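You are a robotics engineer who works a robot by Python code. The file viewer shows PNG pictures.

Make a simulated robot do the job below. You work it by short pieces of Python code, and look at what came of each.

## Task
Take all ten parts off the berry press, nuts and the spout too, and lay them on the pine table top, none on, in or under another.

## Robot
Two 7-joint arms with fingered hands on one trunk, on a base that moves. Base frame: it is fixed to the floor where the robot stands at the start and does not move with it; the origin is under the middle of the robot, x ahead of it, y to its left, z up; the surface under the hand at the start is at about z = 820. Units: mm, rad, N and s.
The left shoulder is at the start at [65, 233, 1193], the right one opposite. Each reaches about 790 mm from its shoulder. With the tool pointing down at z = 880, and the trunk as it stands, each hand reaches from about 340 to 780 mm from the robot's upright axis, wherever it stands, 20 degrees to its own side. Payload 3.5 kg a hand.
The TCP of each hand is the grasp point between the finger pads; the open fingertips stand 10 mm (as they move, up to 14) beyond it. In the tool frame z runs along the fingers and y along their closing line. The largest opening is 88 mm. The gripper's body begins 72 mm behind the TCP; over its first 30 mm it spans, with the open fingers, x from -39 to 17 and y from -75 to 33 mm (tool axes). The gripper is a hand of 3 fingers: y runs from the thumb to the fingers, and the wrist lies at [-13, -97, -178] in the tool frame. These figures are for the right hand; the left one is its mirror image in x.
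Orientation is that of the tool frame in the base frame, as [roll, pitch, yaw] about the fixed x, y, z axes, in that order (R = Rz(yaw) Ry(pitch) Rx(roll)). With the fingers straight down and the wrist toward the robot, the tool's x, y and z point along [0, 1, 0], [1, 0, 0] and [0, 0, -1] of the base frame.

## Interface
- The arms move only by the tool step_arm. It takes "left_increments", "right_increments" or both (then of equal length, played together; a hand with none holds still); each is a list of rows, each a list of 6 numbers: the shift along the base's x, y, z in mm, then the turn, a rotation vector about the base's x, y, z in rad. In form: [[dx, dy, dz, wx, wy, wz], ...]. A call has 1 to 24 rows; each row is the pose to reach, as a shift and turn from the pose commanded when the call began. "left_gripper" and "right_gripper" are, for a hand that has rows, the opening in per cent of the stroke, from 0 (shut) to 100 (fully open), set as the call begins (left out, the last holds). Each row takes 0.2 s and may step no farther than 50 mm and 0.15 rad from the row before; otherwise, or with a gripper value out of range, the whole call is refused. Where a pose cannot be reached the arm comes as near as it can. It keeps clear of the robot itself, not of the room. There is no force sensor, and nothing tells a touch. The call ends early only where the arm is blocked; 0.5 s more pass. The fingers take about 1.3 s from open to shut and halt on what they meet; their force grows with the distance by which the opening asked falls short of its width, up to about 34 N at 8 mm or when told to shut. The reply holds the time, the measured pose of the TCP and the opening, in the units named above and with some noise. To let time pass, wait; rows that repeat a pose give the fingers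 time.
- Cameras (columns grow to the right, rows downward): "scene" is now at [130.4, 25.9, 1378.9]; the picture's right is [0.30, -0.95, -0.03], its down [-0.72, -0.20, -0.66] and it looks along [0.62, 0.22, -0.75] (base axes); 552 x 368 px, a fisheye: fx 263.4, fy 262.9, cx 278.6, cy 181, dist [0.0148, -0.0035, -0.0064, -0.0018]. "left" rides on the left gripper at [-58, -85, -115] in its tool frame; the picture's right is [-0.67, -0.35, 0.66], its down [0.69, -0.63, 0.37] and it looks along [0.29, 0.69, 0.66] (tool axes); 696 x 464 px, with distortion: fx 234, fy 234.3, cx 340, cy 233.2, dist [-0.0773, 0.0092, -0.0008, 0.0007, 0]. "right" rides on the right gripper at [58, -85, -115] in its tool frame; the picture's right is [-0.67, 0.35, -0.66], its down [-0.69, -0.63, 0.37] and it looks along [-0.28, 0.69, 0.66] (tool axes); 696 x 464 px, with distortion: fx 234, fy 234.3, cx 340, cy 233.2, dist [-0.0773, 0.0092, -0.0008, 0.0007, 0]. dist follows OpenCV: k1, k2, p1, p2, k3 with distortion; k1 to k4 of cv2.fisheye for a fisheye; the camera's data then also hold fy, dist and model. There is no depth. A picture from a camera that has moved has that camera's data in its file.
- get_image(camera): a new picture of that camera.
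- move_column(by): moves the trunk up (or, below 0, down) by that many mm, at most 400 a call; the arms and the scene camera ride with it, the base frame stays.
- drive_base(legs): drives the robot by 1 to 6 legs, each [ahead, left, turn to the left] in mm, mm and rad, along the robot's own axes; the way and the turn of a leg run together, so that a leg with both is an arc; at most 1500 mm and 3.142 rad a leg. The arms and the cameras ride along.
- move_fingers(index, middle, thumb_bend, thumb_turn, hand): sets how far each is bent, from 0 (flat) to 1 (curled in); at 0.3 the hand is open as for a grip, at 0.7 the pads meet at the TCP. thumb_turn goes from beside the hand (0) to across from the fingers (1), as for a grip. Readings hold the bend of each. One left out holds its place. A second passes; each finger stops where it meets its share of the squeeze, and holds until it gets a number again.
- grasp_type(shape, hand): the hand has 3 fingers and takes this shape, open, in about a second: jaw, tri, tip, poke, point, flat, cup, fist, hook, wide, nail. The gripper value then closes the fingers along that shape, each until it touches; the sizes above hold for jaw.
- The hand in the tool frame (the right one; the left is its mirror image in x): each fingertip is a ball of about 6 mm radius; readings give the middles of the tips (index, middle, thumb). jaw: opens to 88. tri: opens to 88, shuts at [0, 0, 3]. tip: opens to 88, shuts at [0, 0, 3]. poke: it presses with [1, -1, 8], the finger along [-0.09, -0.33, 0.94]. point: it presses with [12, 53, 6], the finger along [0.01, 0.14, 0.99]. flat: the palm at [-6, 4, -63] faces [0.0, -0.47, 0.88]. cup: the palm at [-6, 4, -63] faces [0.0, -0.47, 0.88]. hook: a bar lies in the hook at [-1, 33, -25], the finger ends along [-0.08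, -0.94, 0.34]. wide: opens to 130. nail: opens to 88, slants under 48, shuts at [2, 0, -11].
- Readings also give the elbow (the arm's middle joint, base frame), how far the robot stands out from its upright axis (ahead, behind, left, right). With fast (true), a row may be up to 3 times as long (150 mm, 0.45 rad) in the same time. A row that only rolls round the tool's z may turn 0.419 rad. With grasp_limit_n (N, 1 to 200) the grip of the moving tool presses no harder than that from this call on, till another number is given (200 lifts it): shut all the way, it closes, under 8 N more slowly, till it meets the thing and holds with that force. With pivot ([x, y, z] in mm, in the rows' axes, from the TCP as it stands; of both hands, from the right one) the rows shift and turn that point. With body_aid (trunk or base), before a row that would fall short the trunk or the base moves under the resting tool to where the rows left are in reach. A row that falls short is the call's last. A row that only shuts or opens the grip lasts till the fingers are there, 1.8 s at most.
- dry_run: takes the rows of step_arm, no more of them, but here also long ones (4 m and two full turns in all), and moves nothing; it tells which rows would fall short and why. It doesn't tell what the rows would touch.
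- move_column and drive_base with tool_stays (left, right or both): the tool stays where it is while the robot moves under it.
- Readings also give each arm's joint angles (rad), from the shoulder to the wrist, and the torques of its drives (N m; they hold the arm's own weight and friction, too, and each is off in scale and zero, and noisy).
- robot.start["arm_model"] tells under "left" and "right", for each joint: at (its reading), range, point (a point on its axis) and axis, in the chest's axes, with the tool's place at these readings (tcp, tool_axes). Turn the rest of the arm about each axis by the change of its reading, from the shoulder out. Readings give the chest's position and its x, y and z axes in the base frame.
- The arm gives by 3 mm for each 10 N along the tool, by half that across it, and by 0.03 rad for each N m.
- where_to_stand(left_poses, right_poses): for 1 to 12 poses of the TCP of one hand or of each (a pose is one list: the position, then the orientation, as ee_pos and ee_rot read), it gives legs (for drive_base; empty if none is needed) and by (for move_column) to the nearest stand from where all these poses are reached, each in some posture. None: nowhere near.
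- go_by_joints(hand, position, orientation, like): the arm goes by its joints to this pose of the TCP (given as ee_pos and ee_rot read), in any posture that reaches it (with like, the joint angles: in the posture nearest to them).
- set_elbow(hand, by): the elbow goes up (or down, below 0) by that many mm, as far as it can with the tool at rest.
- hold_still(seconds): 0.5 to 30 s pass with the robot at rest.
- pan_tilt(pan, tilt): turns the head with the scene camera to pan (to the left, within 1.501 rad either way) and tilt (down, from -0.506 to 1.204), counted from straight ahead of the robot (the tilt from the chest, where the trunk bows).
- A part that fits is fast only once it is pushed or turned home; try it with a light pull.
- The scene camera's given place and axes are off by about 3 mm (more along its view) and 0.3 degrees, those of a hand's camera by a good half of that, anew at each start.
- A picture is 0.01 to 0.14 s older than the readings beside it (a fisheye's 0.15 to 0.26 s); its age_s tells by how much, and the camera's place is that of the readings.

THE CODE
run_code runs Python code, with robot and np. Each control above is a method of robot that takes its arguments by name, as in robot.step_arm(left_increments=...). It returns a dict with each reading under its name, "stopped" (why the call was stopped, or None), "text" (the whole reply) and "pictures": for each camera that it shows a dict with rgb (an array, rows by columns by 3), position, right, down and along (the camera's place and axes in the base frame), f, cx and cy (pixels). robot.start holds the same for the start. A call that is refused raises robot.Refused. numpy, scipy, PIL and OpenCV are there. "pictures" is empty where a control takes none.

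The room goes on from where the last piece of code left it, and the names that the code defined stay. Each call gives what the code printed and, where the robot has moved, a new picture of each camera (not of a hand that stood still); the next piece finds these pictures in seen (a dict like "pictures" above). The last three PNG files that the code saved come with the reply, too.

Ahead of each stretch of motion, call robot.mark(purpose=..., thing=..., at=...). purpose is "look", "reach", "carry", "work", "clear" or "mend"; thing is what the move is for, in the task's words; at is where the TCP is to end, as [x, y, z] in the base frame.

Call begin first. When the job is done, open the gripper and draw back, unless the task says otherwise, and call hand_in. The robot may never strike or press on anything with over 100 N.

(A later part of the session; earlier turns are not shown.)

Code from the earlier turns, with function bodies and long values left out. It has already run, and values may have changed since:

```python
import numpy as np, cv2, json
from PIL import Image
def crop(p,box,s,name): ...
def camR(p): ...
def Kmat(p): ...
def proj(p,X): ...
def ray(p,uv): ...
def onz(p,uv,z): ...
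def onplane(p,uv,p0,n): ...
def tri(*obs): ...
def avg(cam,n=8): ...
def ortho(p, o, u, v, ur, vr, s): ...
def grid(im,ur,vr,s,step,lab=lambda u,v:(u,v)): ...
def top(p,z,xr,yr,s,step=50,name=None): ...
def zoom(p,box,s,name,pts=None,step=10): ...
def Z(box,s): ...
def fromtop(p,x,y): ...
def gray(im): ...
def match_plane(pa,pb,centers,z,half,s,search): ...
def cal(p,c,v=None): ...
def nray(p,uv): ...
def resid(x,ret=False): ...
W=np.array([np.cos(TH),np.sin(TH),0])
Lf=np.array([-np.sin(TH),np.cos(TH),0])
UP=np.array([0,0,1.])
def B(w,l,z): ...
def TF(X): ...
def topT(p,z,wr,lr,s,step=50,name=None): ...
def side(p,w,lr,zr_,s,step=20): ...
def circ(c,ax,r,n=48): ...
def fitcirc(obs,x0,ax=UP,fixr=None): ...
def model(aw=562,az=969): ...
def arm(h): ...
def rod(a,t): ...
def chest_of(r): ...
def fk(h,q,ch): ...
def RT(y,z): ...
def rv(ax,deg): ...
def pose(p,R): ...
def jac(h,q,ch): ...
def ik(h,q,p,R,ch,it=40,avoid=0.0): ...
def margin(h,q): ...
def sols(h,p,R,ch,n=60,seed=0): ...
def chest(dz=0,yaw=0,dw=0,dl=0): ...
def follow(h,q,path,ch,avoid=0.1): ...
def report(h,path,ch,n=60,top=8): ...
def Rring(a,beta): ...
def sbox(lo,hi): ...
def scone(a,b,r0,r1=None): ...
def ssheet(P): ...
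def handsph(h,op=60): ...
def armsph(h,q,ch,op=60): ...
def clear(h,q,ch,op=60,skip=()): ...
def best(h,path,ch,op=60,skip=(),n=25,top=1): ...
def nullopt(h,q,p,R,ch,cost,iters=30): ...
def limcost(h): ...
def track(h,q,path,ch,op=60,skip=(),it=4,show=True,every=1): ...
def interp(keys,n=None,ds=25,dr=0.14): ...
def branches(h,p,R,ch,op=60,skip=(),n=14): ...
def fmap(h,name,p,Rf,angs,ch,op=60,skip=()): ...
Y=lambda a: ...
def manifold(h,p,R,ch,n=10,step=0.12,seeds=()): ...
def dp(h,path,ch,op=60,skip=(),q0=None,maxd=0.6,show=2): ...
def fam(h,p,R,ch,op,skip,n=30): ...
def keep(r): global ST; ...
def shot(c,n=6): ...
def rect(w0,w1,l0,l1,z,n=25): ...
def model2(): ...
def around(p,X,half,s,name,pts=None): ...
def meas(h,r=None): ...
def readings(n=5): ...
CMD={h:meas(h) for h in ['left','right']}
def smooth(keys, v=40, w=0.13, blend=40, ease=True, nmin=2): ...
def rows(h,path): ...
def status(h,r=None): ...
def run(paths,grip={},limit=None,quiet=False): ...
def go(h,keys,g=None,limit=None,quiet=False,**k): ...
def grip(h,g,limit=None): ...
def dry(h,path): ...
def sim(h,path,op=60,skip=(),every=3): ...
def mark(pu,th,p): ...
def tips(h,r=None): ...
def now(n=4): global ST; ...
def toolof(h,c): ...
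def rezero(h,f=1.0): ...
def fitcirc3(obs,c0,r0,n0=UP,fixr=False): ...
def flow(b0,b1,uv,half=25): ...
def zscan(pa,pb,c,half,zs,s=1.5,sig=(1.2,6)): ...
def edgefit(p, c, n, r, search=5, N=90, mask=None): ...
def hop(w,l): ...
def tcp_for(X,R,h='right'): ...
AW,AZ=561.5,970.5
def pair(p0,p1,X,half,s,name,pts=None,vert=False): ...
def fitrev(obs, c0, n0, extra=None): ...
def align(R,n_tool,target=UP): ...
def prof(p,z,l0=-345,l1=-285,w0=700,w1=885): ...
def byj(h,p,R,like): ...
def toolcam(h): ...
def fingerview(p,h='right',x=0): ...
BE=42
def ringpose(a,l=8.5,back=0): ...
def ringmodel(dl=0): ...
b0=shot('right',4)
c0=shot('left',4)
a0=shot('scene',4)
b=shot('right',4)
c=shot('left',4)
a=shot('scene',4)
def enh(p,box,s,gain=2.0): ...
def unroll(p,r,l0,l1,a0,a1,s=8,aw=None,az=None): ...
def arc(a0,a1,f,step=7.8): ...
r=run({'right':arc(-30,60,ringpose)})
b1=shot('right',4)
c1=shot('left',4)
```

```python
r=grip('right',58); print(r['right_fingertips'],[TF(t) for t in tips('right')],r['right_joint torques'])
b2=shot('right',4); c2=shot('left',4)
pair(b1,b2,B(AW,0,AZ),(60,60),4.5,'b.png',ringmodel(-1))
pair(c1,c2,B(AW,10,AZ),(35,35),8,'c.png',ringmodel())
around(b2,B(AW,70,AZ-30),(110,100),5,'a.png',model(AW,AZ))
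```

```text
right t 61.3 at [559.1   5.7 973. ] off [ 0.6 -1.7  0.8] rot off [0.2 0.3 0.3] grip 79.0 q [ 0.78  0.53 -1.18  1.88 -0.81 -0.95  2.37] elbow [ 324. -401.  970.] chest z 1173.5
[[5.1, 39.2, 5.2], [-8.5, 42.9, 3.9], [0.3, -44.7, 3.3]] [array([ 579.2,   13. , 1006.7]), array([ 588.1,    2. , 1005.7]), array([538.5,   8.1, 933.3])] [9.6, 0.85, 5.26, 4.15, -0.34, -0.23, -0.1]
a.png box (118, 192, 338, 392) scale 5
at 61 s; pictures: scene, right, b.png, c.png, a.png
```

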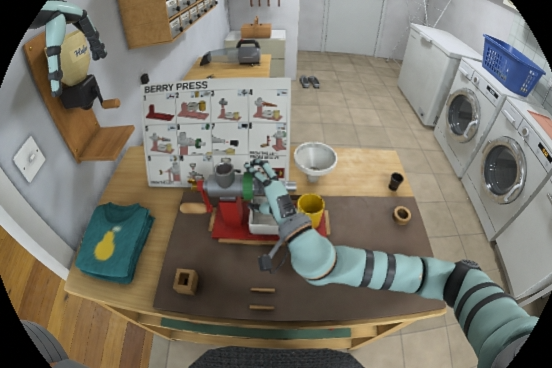

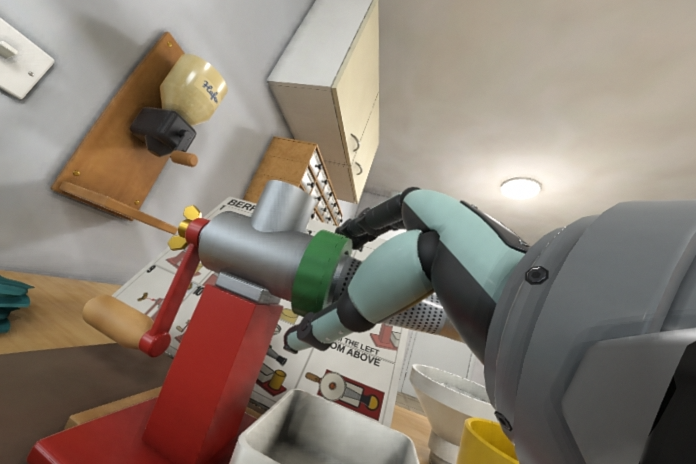

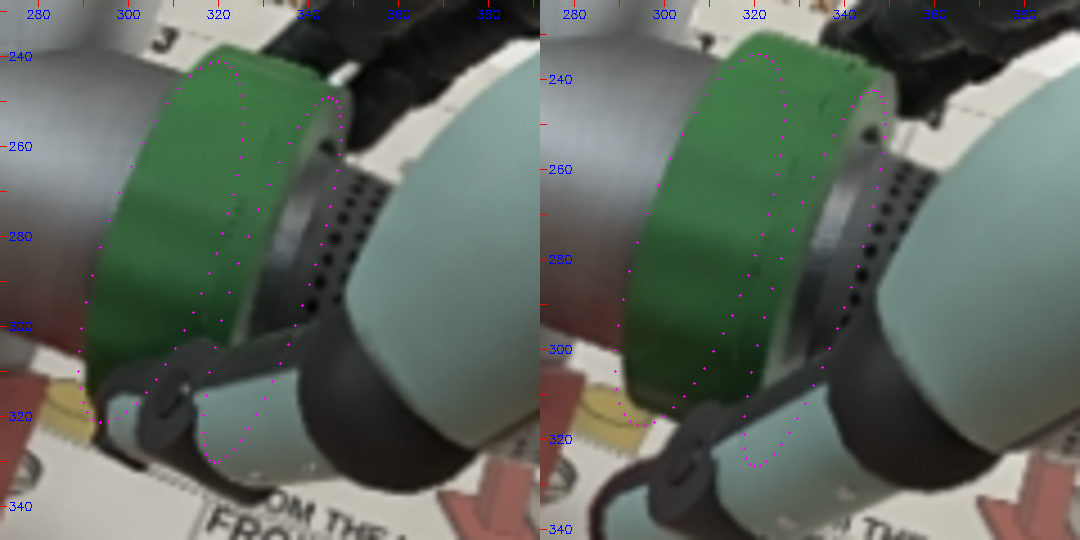

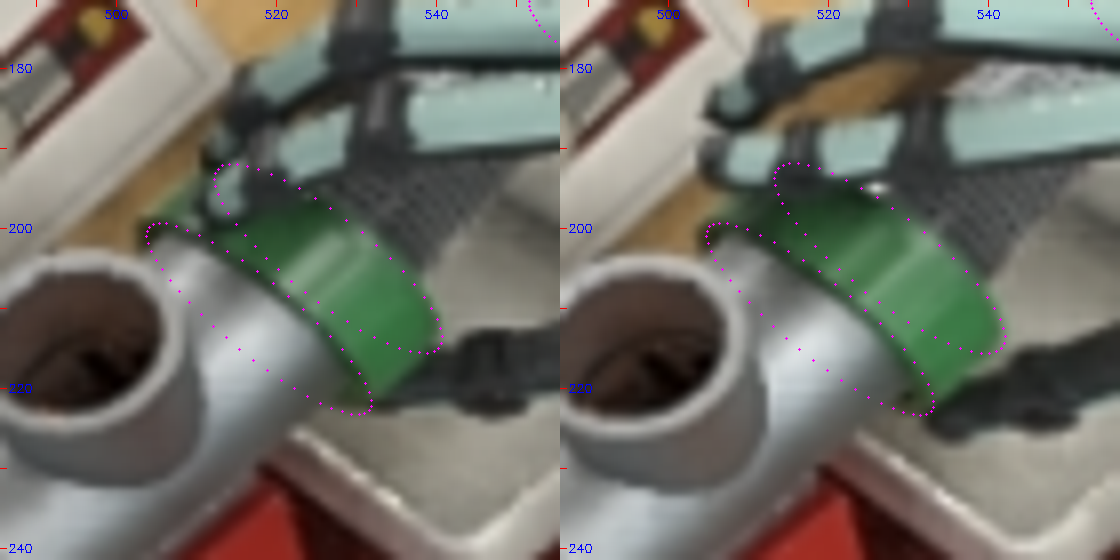

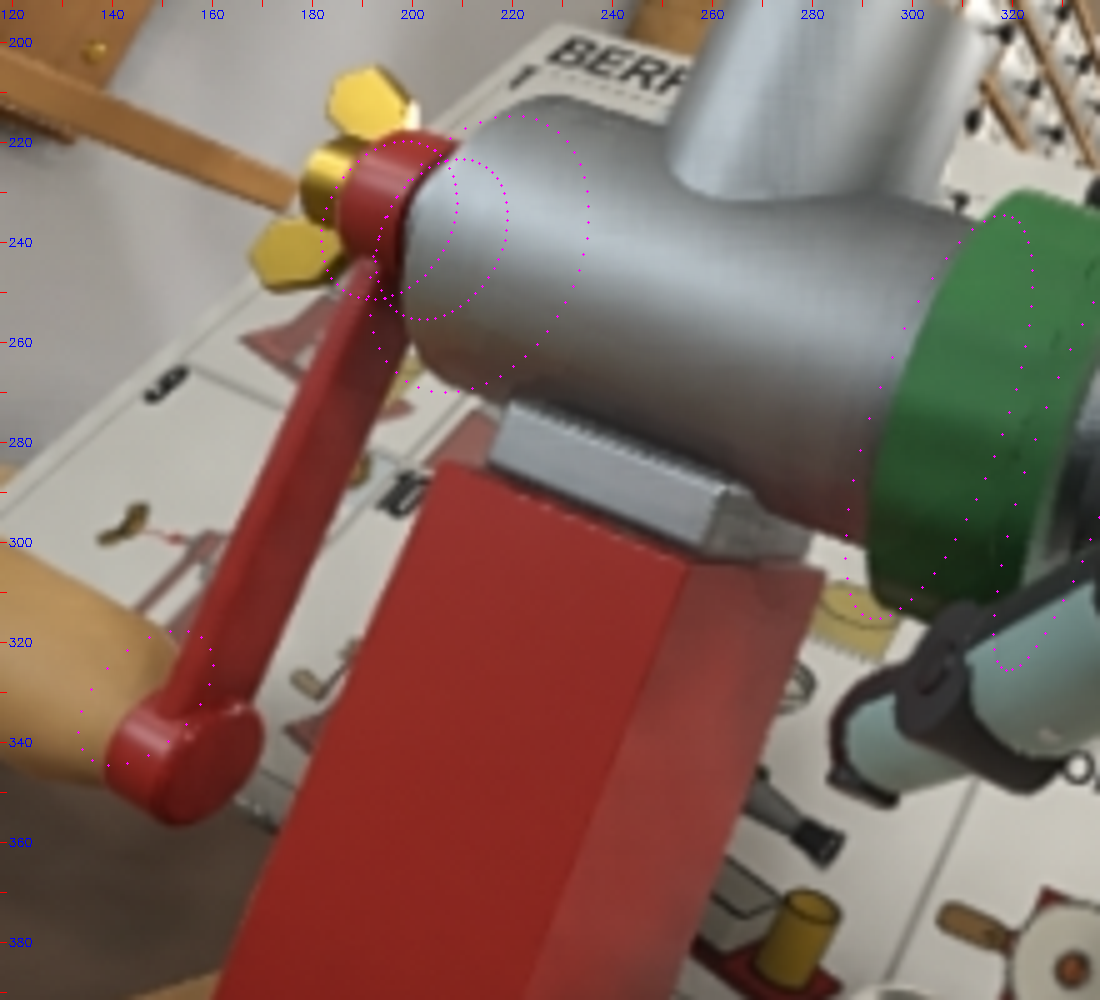

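```python
AW,AZ=562.,972.5
def ringpose(a,l=8.5,back=0,deep=3.0):
    R=Rring(a,BE); z=R[:,2]; rad=z-Lf*(z@Lf); rad/=np.linalg.norm(rad)
    return tcp_for(B(AW,l,AZ)+deep*rad,R)-back*z,R
bL=b2
mark('reach','ring nut',ringpose(-60)[0])
r=run({'right':arc(60,-60,lambda a:ringpose(a,8.5),8.2)})
r=grip('right',0,limit=16); print(r['right_fingertips'],[TF(t) for t in tips('right')],r['right_joint torques'])
b0=shot('right',4); c0=shot('left',4)
mark('work','ring nut',ringpose(60)[0])
r=run({'right':arc(-60,60,lambda a:ringpose(a,8.5-(a+60)/120*2.5),8.2)}); print(r['right_fingertips'],[TF(t) for t in tips('right')],r['right_joint torques'])
b1=shot('right',4); c1=shot('left',4)
Image.fromarray(np.vstack([unroll(b0,28.5,-12,24,-100,20,9),unroll(b1,28.5,-12,24,20,140,9)])).save('a.png')
pair(b0,b1,B(AW,0,AZ),(60,60),4.5,'b.png',ringmodel(-1))
pair(c0,c1,B(AW,10,AZ),(35,35),8,'c.png',ringmodel())
```

```text
right t 64.9 at [563.2   7.2 973.5] off [ 0.8 -0.2  0.8] rot off [-0.1  0.3 -0.2] grip 77.0 q [ 1.36  0.47 -1.03  1.2   2.26 -1.57  1.92] elbow [ 426. -336. 1110.] chest z 1173.7
right t 66.2 at [562.7   7.3 975.2] off [ 0.3 -0.1  2.5] rot off [-0.  -0.  -0.1] grip 57.8 q [ 1.36  0.47 -1.03  1.2   2.26 -1.57  1.92] elbow [ 427. -339. 1111.] chest z 1173.4
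[[5.0, 37.1, 4.8], [-9.3, 33.7, 3.1], [0.4, -30.3, 1.5]] [array([581.1,  14.1, 943. ]), array([572.2,   2.4, 941.8]), array([ 546.8,    8.6, 1001. ])] [13.42, 3.99, 4.86, 0.69, -0.48, 0.0, 0.02]
right t 69.9 at [558.7   3.9 971.2] off [-2.9 -1.  -1.5] rot off [-0.1  0.3  0.2] grip 55.5 q [ 0.78  0.53 -1.18  1.88 -0.82 -0.94  2.37] elbow [ 325. -403.  969.] chest z 1174.3
[[4.7, 32.7, 5.7], [-8.8, 32.5, 2.6], [1.0, -31.4, 3.3]] [array([576.1,  11.3, 998.9]), array([ 5.819e+02, -8.000e-01,  9.953e+02]), array([544.4,   6.8, 943.2])] [12.77, 1.98, 10.05, 3.19, -1.1, -1.49, 0.02]
at 70 s; pictures: scene, right, a.png, b.png, c.png
```

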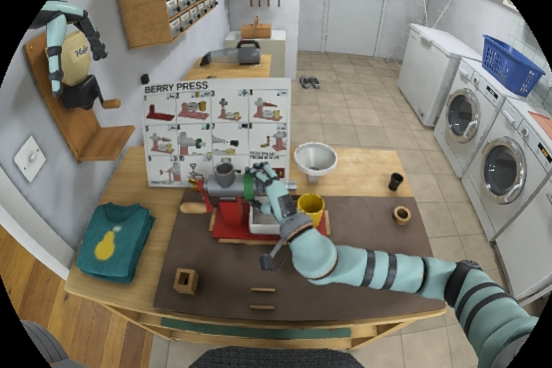

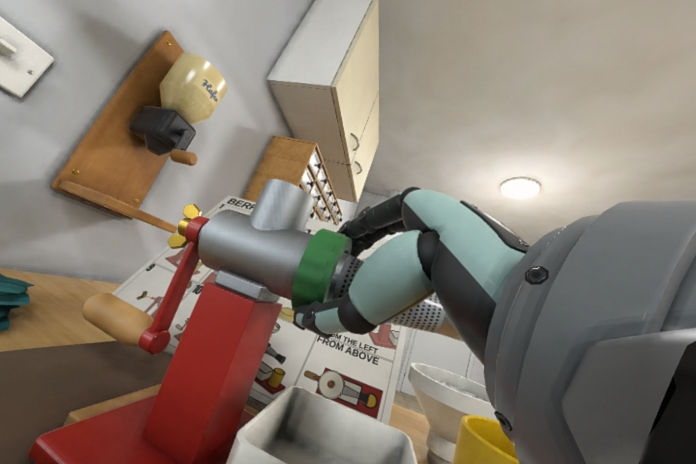

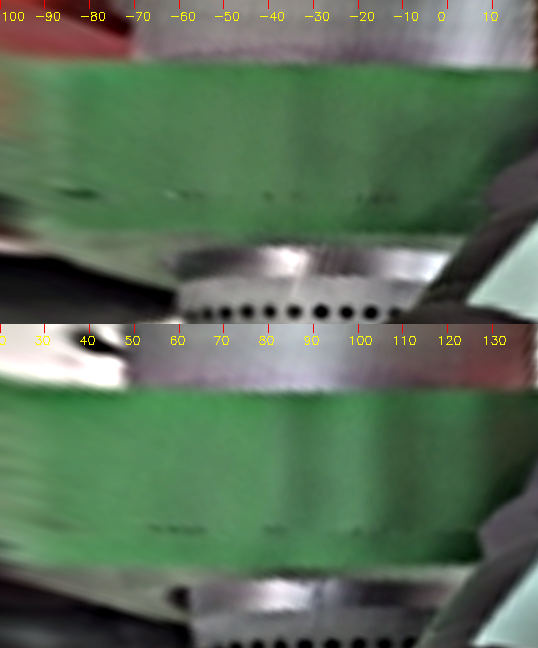

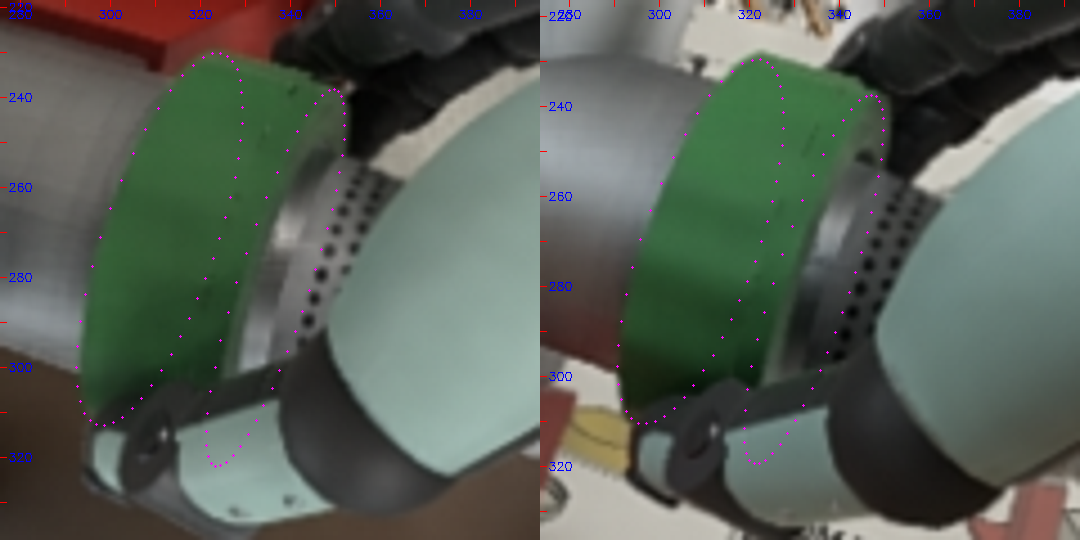

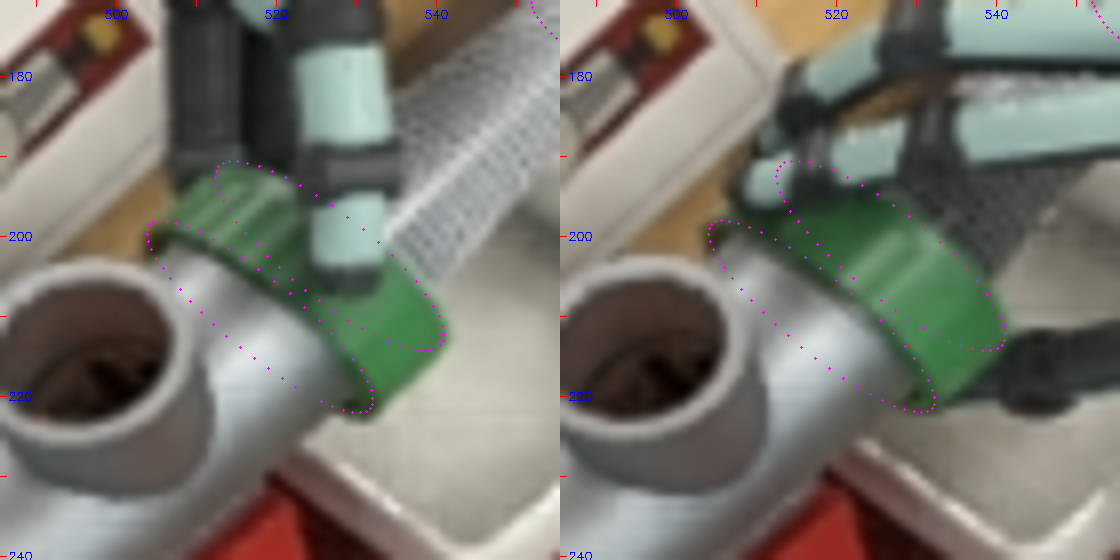

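```python
def ringedges(p,a):
    # axial extent of the green band, seen from the hand camera
    A,Lg=np.meshgrid(np.radians(np.arange(a+5,a+35,1.)),np.arange(30,-30,-0.1))
    X=B(AW,0,AZ)+Lg.reshape(-1,1)*Lf+28.5*(np.cos(A).reshape(-1,1)*UP-np.sin(A).reshape(-1,1)*W)
    m=proj(p,X).reshape(A.shape+(2,)).astype(np.float32); im=cv2.remap(p['rgb'],m[...,0],m[...,1],cv2.INTER_LINEAR).astype(float).mean(1)
    g=(im[:,1]-0.5*(im[:,0]+im[:,2]))/(im.sum(1)+20); i=np.where(g>0.5*g.max())[0]; return round(30-i[0]*.1,1),round(30-i[-1]*.1,1)
print(ringedges(bL,60),ringedges(b0,-60),ringedges(b1,60))
A0,A1=-67,68
sim('right',arc(60,A0,ringpose)+arc(A0,A1,ringpose),75,('ring','screen'),17)
turned=240
def ringcycle(l,pull=3.0):
    global turned
    mark('reach','ring nut',ringpose(A0,l)[0])
    a_now=RA[0]
    run({'right':[CMD['right']]+arc(a_now,A0,lambda a:ringpose(a,l),8.4)},{'right':56},quiet=True)
    r=grip('right',0,limit=16)
    mark('work','ring nut',ringpose(A1,l)[0])
    r=run({'right':arc(A0,A1,lambda a:ringpose(a,l-pull*((a-A0)/(A1-A0))**2),8.4)}); RA[0]=A1; turned+=A1-A0
    b=shot('right',3); print('turned',turned,'ring',ringedges(b,A1),[TF(t)[1] for t in tips('right')],r['right_joint torques']); return b
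RA=[60]
```

```text
(np.float64(16.8), np.float64(-3.1)) (np.float64(16.8), np.float64(-2.5)) (np.float64(16.3), np.float64(-3.5))
[562.   7. 973.] [ 0.79  0.52 -1.16  1.88 -0.69 -0.93  2.31] m0.63  [ 326. -397.  971.] [(16, 'body', 0), (19, 'column', 10)]
[562.   7. 973.] [ 1.36  0.38 -0.98  1.02  2.36 -1.72  1.93] m0.50  [ 424. -313. 1105.] [(15, 'column', 0), (16, 'body', 0)]
[562.   7. 973.] [ 0.73  0.49 -1.09  1.87 -0.76 -0.86  2.25] m0.64  [ 312. -393.  956.] [(16, 'body', 0), (19, 'column', 10)]
[562.   7. 973.] [ 0.69  0.46 -1.1   1.77 -1.16 -0.83  2.45] m0.55  [ 303. -387.  946.] [(16, 'body', 0), (19, 'column', 10)]
least (15, 'column', 0)
at 70 s; pictures: none, as the robot has not moved
```

```python
b2=ringcycle(7.5)
pair(b1,b2,B(AW,0,AZ),(60,60),4.5,'b.png',ringmodel(-1))
```

```text
right t 76.3 at [561.9   4.6 974.4] off [-0.5 -1.8  1.7] rot off [-0.  0.  0.] grip 55.8 q [ 1.38  0.42 -1.04  1.07  2.4  -1.67  1.92] elbow [ 425. -321. 1113.] chest z 1174.6
right t 80.2 at [559.2   2.4 971.2] off [-2.4 -1.  -1.5] rot off [-0.3  0.6  0.2] grip 56.8 q [ 0.77  0.52 -1.2   1.82 -1.04 -0.95  2.5 ] elbow [ 323. -399.  968.] chest z 1172.9
turned 375 ring (np.float64(13.6), np.float64(-5.9)) [np.float64(10.4), np.float64(-1.4), np.float64(5.6)] [13.13, 1.56, 10.24, 3.08, -0.66, -1.64, -0.07]
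at 80 s; pictures: scene, right, b.png
```

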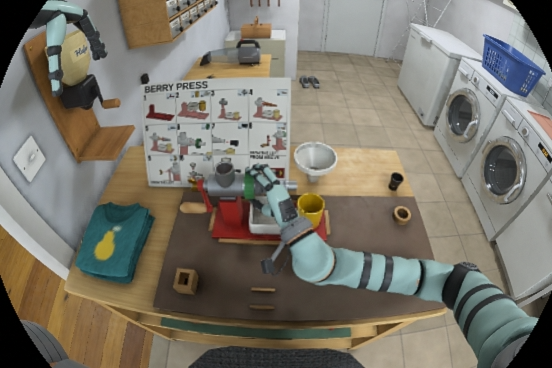

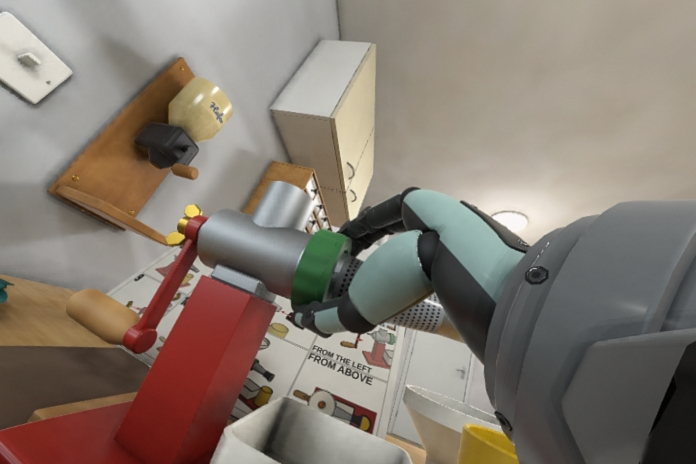

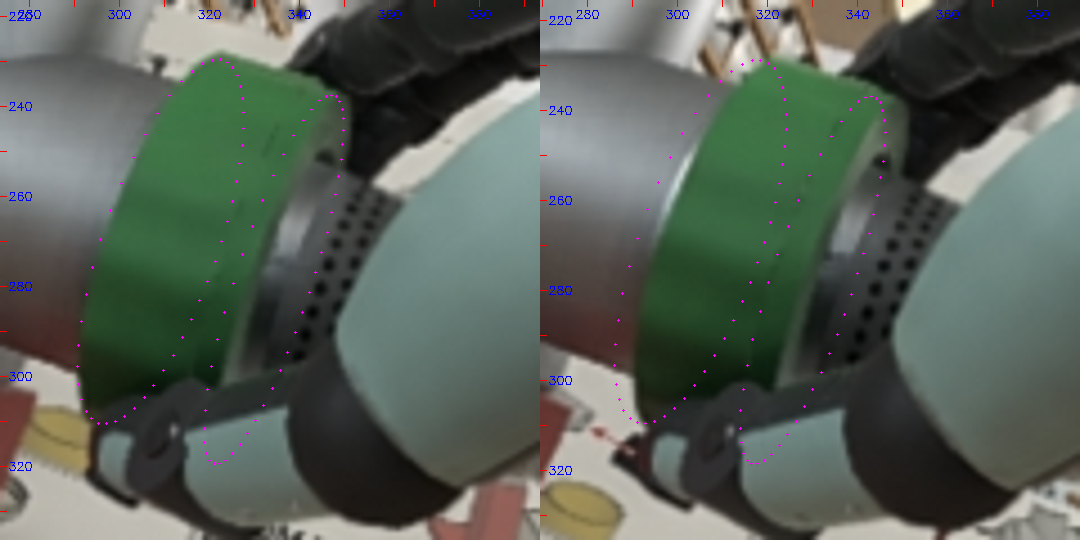

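```python
r=run({'right':[ringpose(A1,2),ringpose(A1,-0.5)]})
b3=shot('right',3); c3=shot('left',3); print(ringedges(b3,A1),[TF(t) for t in tips('right')],r['right_joint torques'])
pair(b2,b3,B(AW,0,AZ),(60,60),4.5,'b.png',ringmodel(-1))
pair(c1,c3,B(AW,0,AZ),(45,45),6,'c.png',ringmodel())
```

```text
right t 81.0 at [559.5   1.2 971.4] off [-2.1  2.8 -1.3] rot off [0.1 0.5 0.1] grip 55.6 q [ 0.76  0.53 -1.2   1.82 -1.06 -0.95  2.52] elbow [ 320. -402.  964.] chest z 1174.0
(np.float64(13.5), np.float64(-6.0)) [array([ 573.5,    8.9, 1003.1]), array([578.9,  -2.7, 997.3]), array([547.1,   4.9, 941.5])] [11.37, 4.36, 11.2, 2.56, -0.69, -2.54, -0.23]
at 81 s; pictures: scene, b.png, c.png
```

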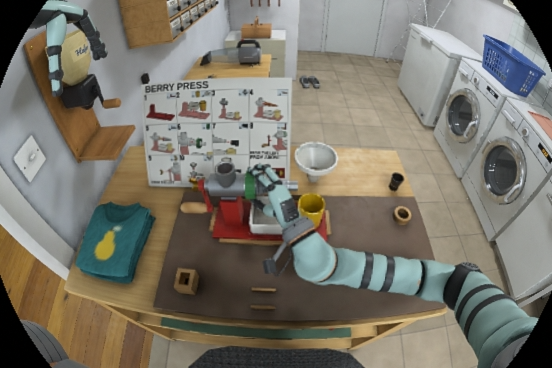

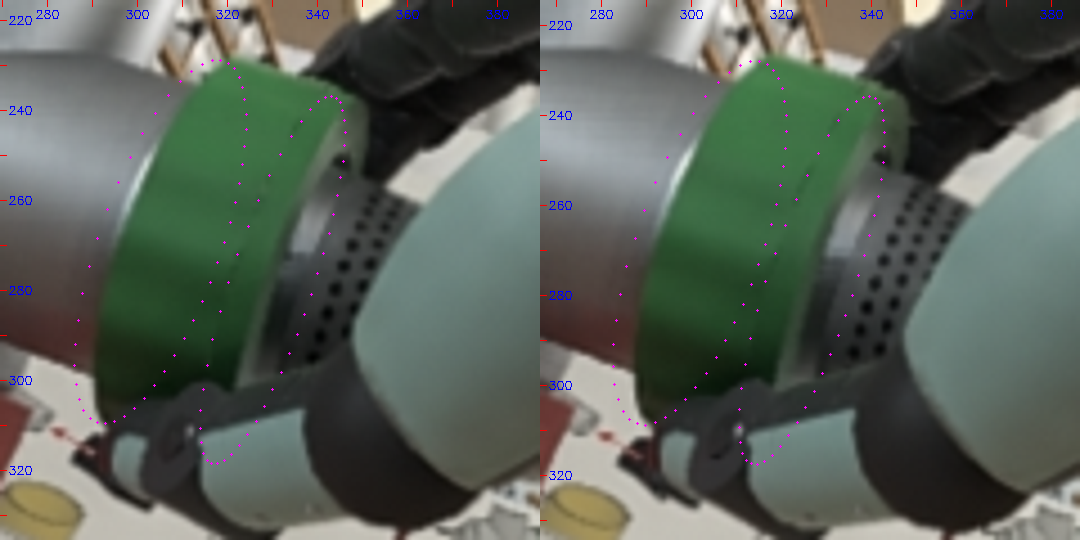

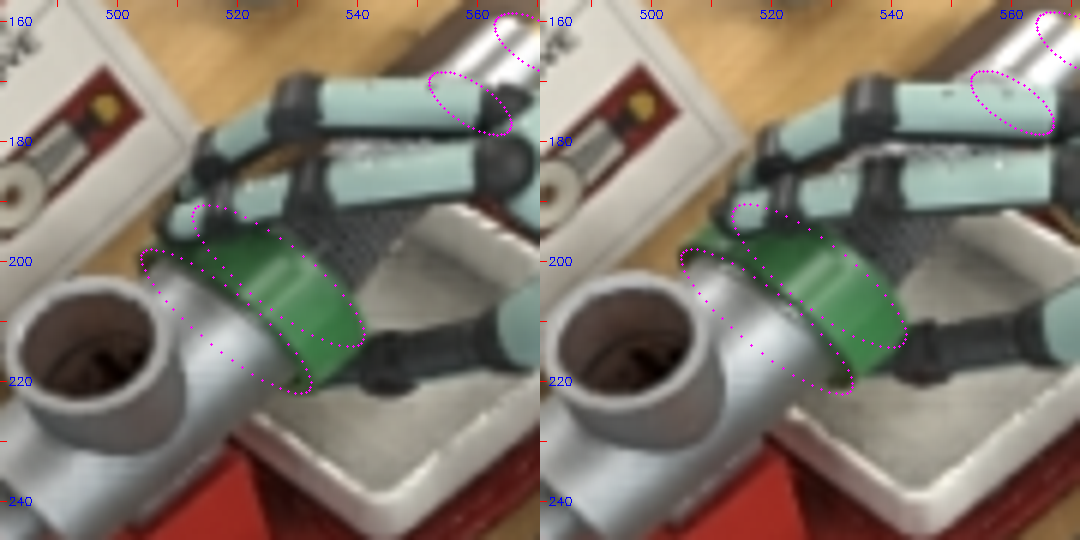

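```python
b4=ringcycle(5.0,4.0)
pair(b3,b4,B(AW,0,AZ),(60,60),4.5,'b.png',ringmodel(-1))
```

```text
right t 87.3 at [562.8   2.7 974.3] off [ 0.4 -1.2  1.6] rot off [-0. -0. -0.] grip 55.2 q [ 1.38  0.43 -1.04  1.08  2.4  -1.67  1.92] elbow [ 428. -327. 1115.] chest z 1173.6
right t 91.2 at [556.8   1.5 973.7] off [-4.8  1.6  1. ] rot off [-0.1 -0.2  0.4] grip 50.3 q [ 0.76  0.53 -1.19  1.82 -1.08 -0.94  2.51] elbow [ 322. -402.  962.] chest z 1174.0
turned 510 ring (np.float64(14.1), np.float64(-5.8)) [np.float64(8.6), np.float64(-3.2), np.float64(3.8)] [9.79, 3.62, 7.12, 2.1, -0.24, -1.1, -0.23]
at 91 s; pictures: scene, right, b.png
```

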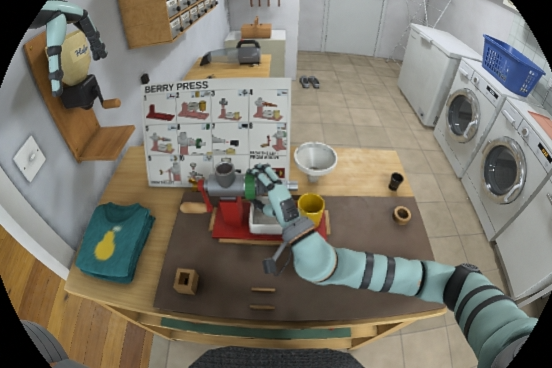

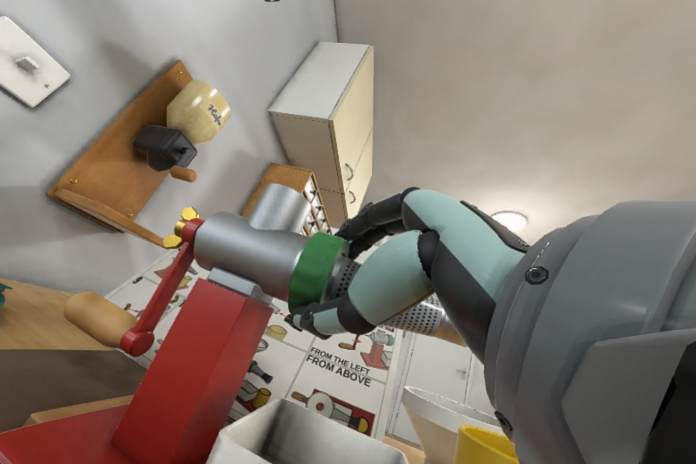

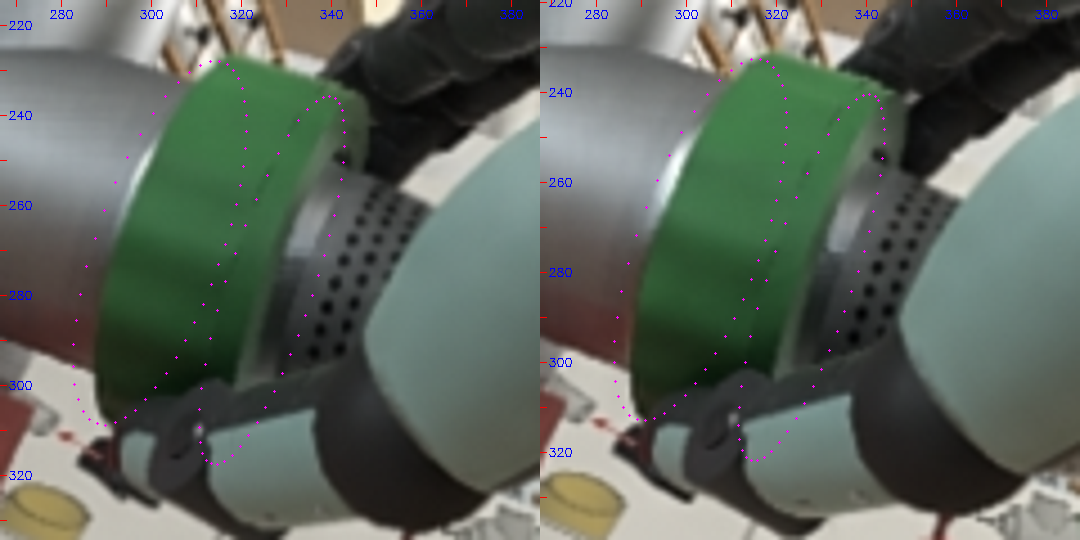

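```python
def sideview(p,w=540,s=9):
    return side(p,w,(-30,80),(935,1005),s,10)
ims=[side(x,540,(-30,85),(935,1005),4.8,10) for x in (bL,b1,b2,b3,b4)]
ims.append(ims[0]*0)
Image.fromarray(np.vstack([np.hstack(ims[0:2]),np.hstack(ims[2:4]),np.hstack(ims[4:6])])).save('a.png')
c4=shot('left',8); a4=shot('scene',8)
around(c4,B(AW,10,AZ),(30,30),16,'c.png')
zoom(b4,(270,215,380,320),10,'b.png')
```

```text
c.png box (492, 175, 552, 235) scale 16
at 91 s; pictures: a.png, c.png, b.png
```

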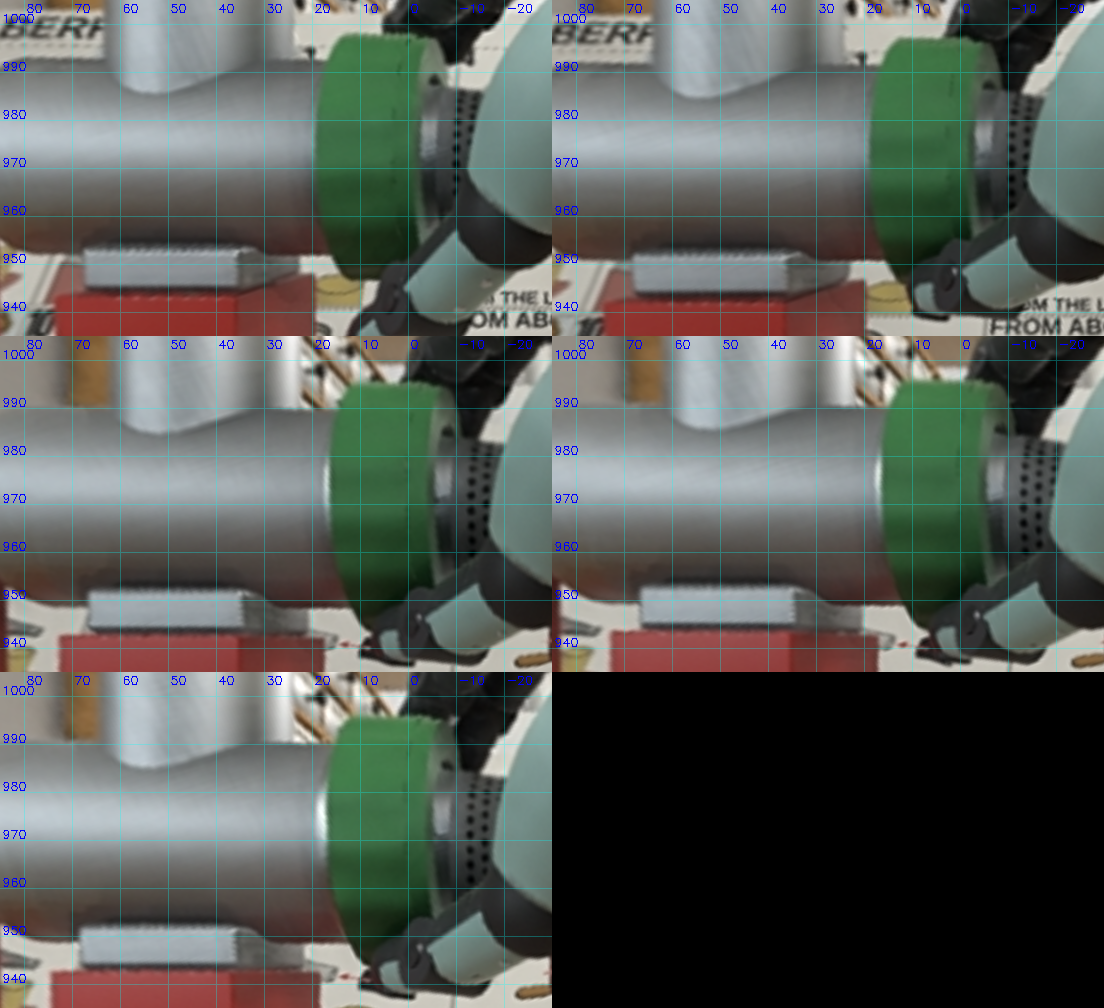

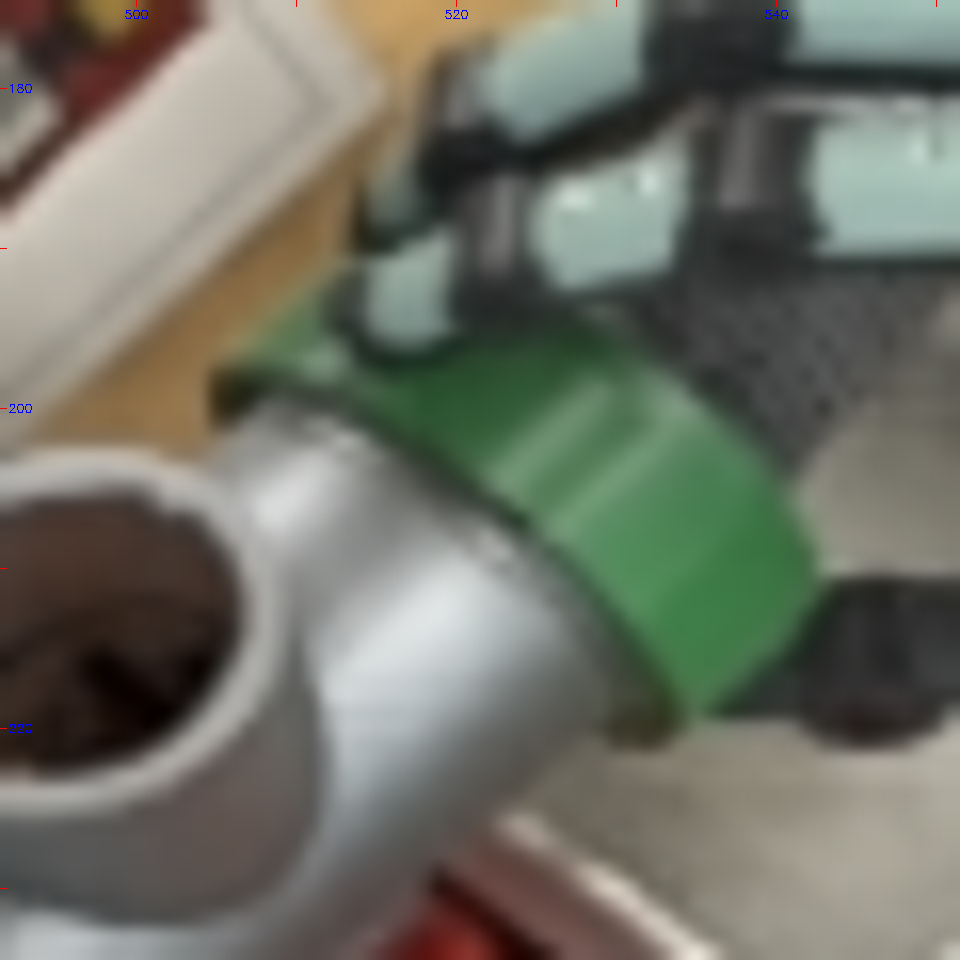

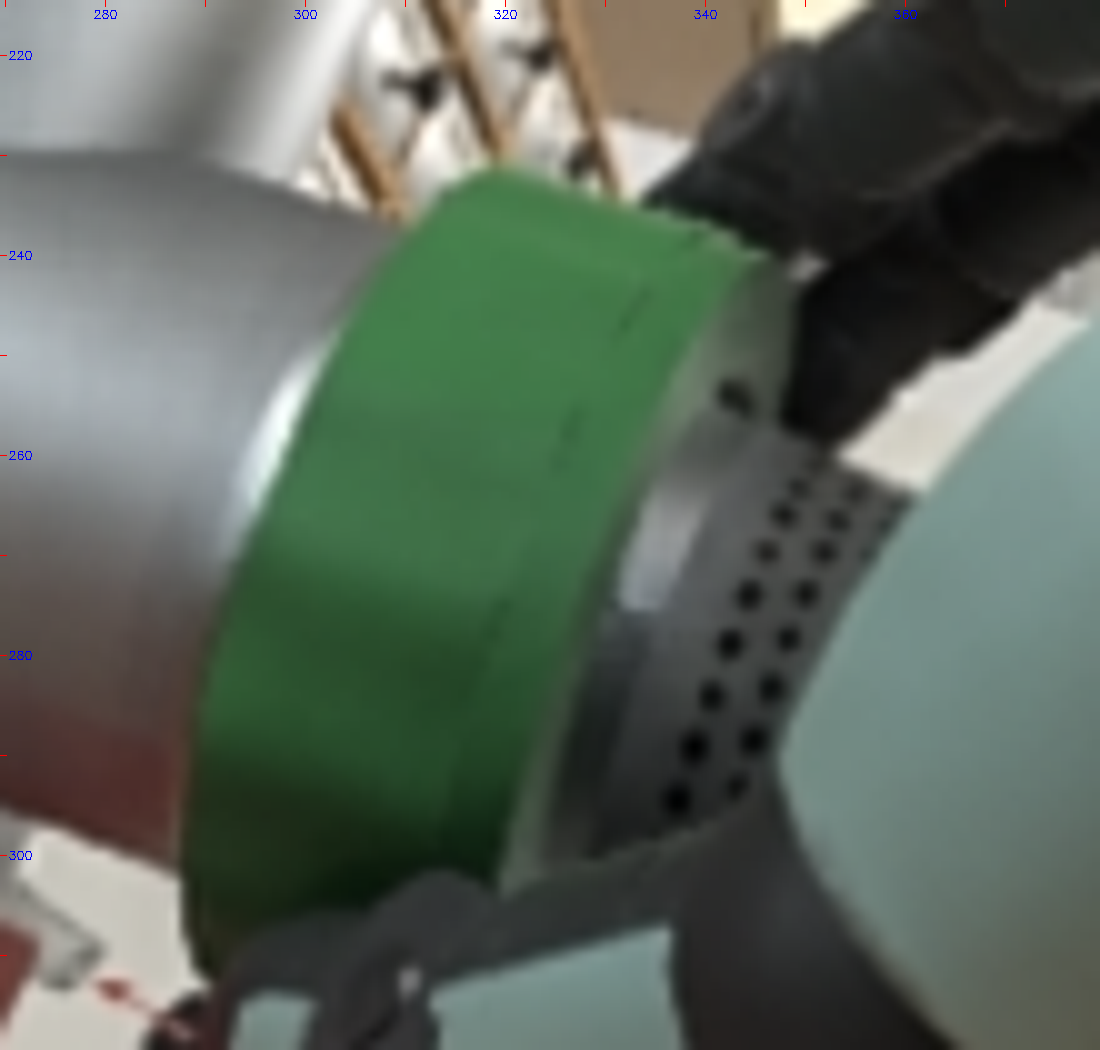

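```python
def sv(p,s=8): return ortho(p,B(540,0,0),-Lf,-UP,(-85,30),(-1005,-935),s)
REF=sv(b2); 
def gap(p):
    I=sv(p); T_=gray(REF)[int((1005-958)*8):int((1005-938)*8),int((85-72)*8):int((85-26)*8)]
    r=cv2.matchTemplate(gray(I),T_,cv2.TM_CCOEFF_NORMED); _,mx,_,loc=cv2.minMaxLoc(r); dx=(loc[0]-(85-72)*8)/8
    row=I[int((1005-977)*8):int((1005-968)*8)].astype(float).mean(0); g=(row[:,1]-0.5*(row[:,0]+row[:,2]))/(row.sum(1)+20); i=np.where(g>0.5*g.max())[0][0]
    return round(i/8-dx-(85-35),2),round(mx,2)
print([gap(x) for x in (bL,b1,b2,b3,b4)])
g0=gap(b4)[0]; RB=[b4]
for k in range(2):
    l=4.3-(g0-gap(b4)[0])
    b=ringcycle(l,3.0); RB.append(b); g=gap(b); print('gap',g)
    if ST['stopped'] or g[0]-g0>1.7: break
    g0=g[0]
pair(RB[0],RB[-1],B(AW,0,AZ),(60,60),4.5,'b.png',ringmodel(-1))
```

```text
[(np.float64(16.5), 0.91), (np.float64(17.62), 0.91), (np.float64(19.0), 1.0), (np.float64(18.88), 1.0), (np.float64(19.88), 0.99)]
right t 97.7 at [562.8   2.  973.1] off [ 0.4 -1.2  0.4] rot off [ 0.1 -0.1  0. ] grip 51.7 q [ 1.37  0.43 -1.03  1.08  2.4  -1.68  1.92] elbow [ 426. -323. 1112.] chest z 1173.3
right t 101.4 at [5.590e+02 1.000e-01 9.729e+02] off [-2.6 -0.1  0.2] rot off [-0.1  0.2  0.2] grip 44.5 q [ 0.74  0.52 -1.16  1.83 -1.08 -0.91  2.47] elbow [ 312. -403.  959.] chest z 1172.3
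turned 645 ring (np.float64(12.1), np.float64(-7.5)) [np.float64(5.9), np.float64(-3.8), np.float64(3.3)] [9.81, 2.21, 7.09, 2.53, -0.23, -0.85, -0.17]
gap (np.float64(20.75), 0.99)
right t 107.7 at [564.3   1.3 973. ] off [ 1.9 -1.   0.3] rot off [-0.3 -0.3  0. ] grip 53.9 q [ 1.36  0.43 -1.02  1.09  2.38 -1.69  1.93] elbow [ 426. -325. 1111.] chest z 1173.9
right t 111.5 at [559.4  -2.9 973.1] off [-2.2 -2.3  0.4] rot off [-0.1  0.   0.6] grip 49.9 q [ 0.73  0.52 -1.16  1.82 -1.1  -0.9   2.48] elbow [ 314. -406.  957.] chest z 1173.3
turned 780 ring (np.float64(8.6), np.float64(-10.8)) [np.float64(3.4), np.float64(-8.0), np.float64(-2.0)] [10.02, 0.82, 6.46, 3.33, -0.28, -0.64, -0.08]
gap (np.float64(25.5), 0.99)
at 111 s; pictures: scene, b.png
```

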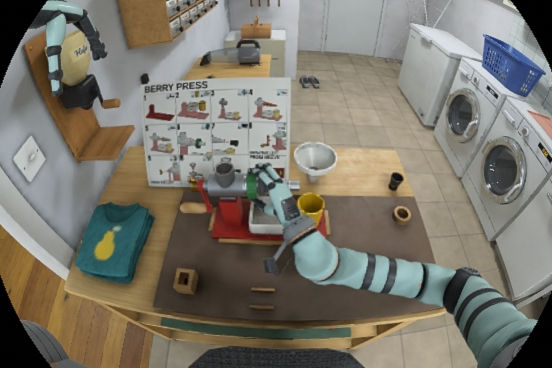

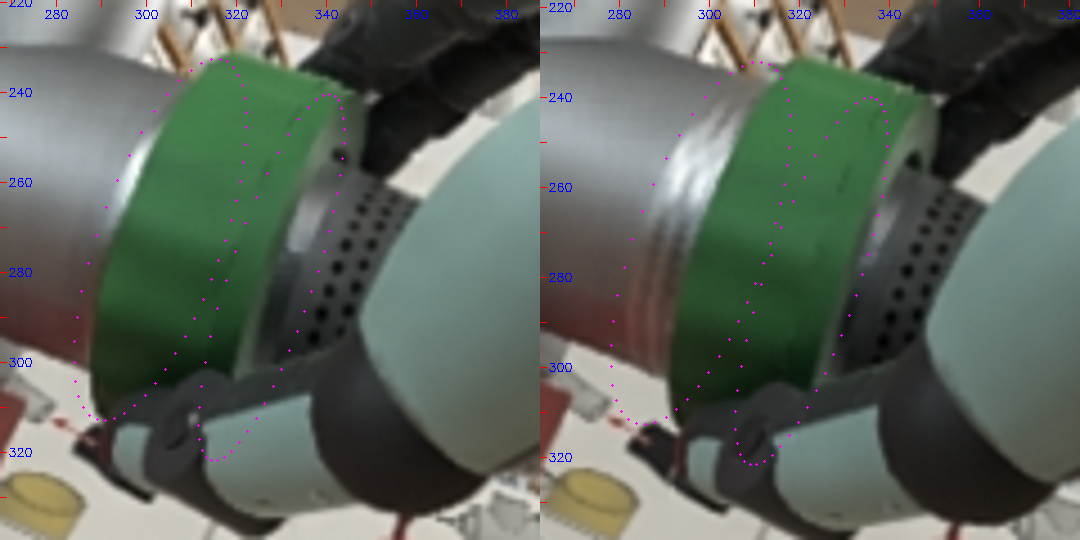

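```python
r=run({'right':[ringpose(68,-3,deep=2),ringpose(67,-9,deep=1.5),ringpose(64,-17,deep=1),ringpose(60,-24,deep=1)]})
print(r['right_fingertips'],r['right_joint torques'])
b=shot('right',4); c=shot('left',4); a=shot('scene',4)
Zb=around(b,B(AW,-10,AZ),(100,70),5.5,'b.png',ringmodel(-24))
around(c,B(AW,-20,AZ),(50,50),9,'c.png',ringmodel(-24))
```

```text
right t 112.7 at [561.1 -26.6 975.1] off [ 1.2 -1.5  1.4] rot off [-0.1  0.2  0.2] grip 49.8 q [ 0.71  0.61 -1.11  1.94 -0.86 -0.86  2.35] elbow [ 308. -429.  965.] chest z 1173.2
[[5.3, 31.6, 4.5], [-8.5, 31.2, 3.6], [-0.7, -33.4, 2.0]] [9.79, 0.83, 5.22, 3.84, -0.5, -0.27, 0.0]
b.png box (205, 203, 405, 343) scale 5.5
c.png box (486, 143, 586, 243) scale 9
at 113 s; pictures: scene, right, b.png, c.png
```

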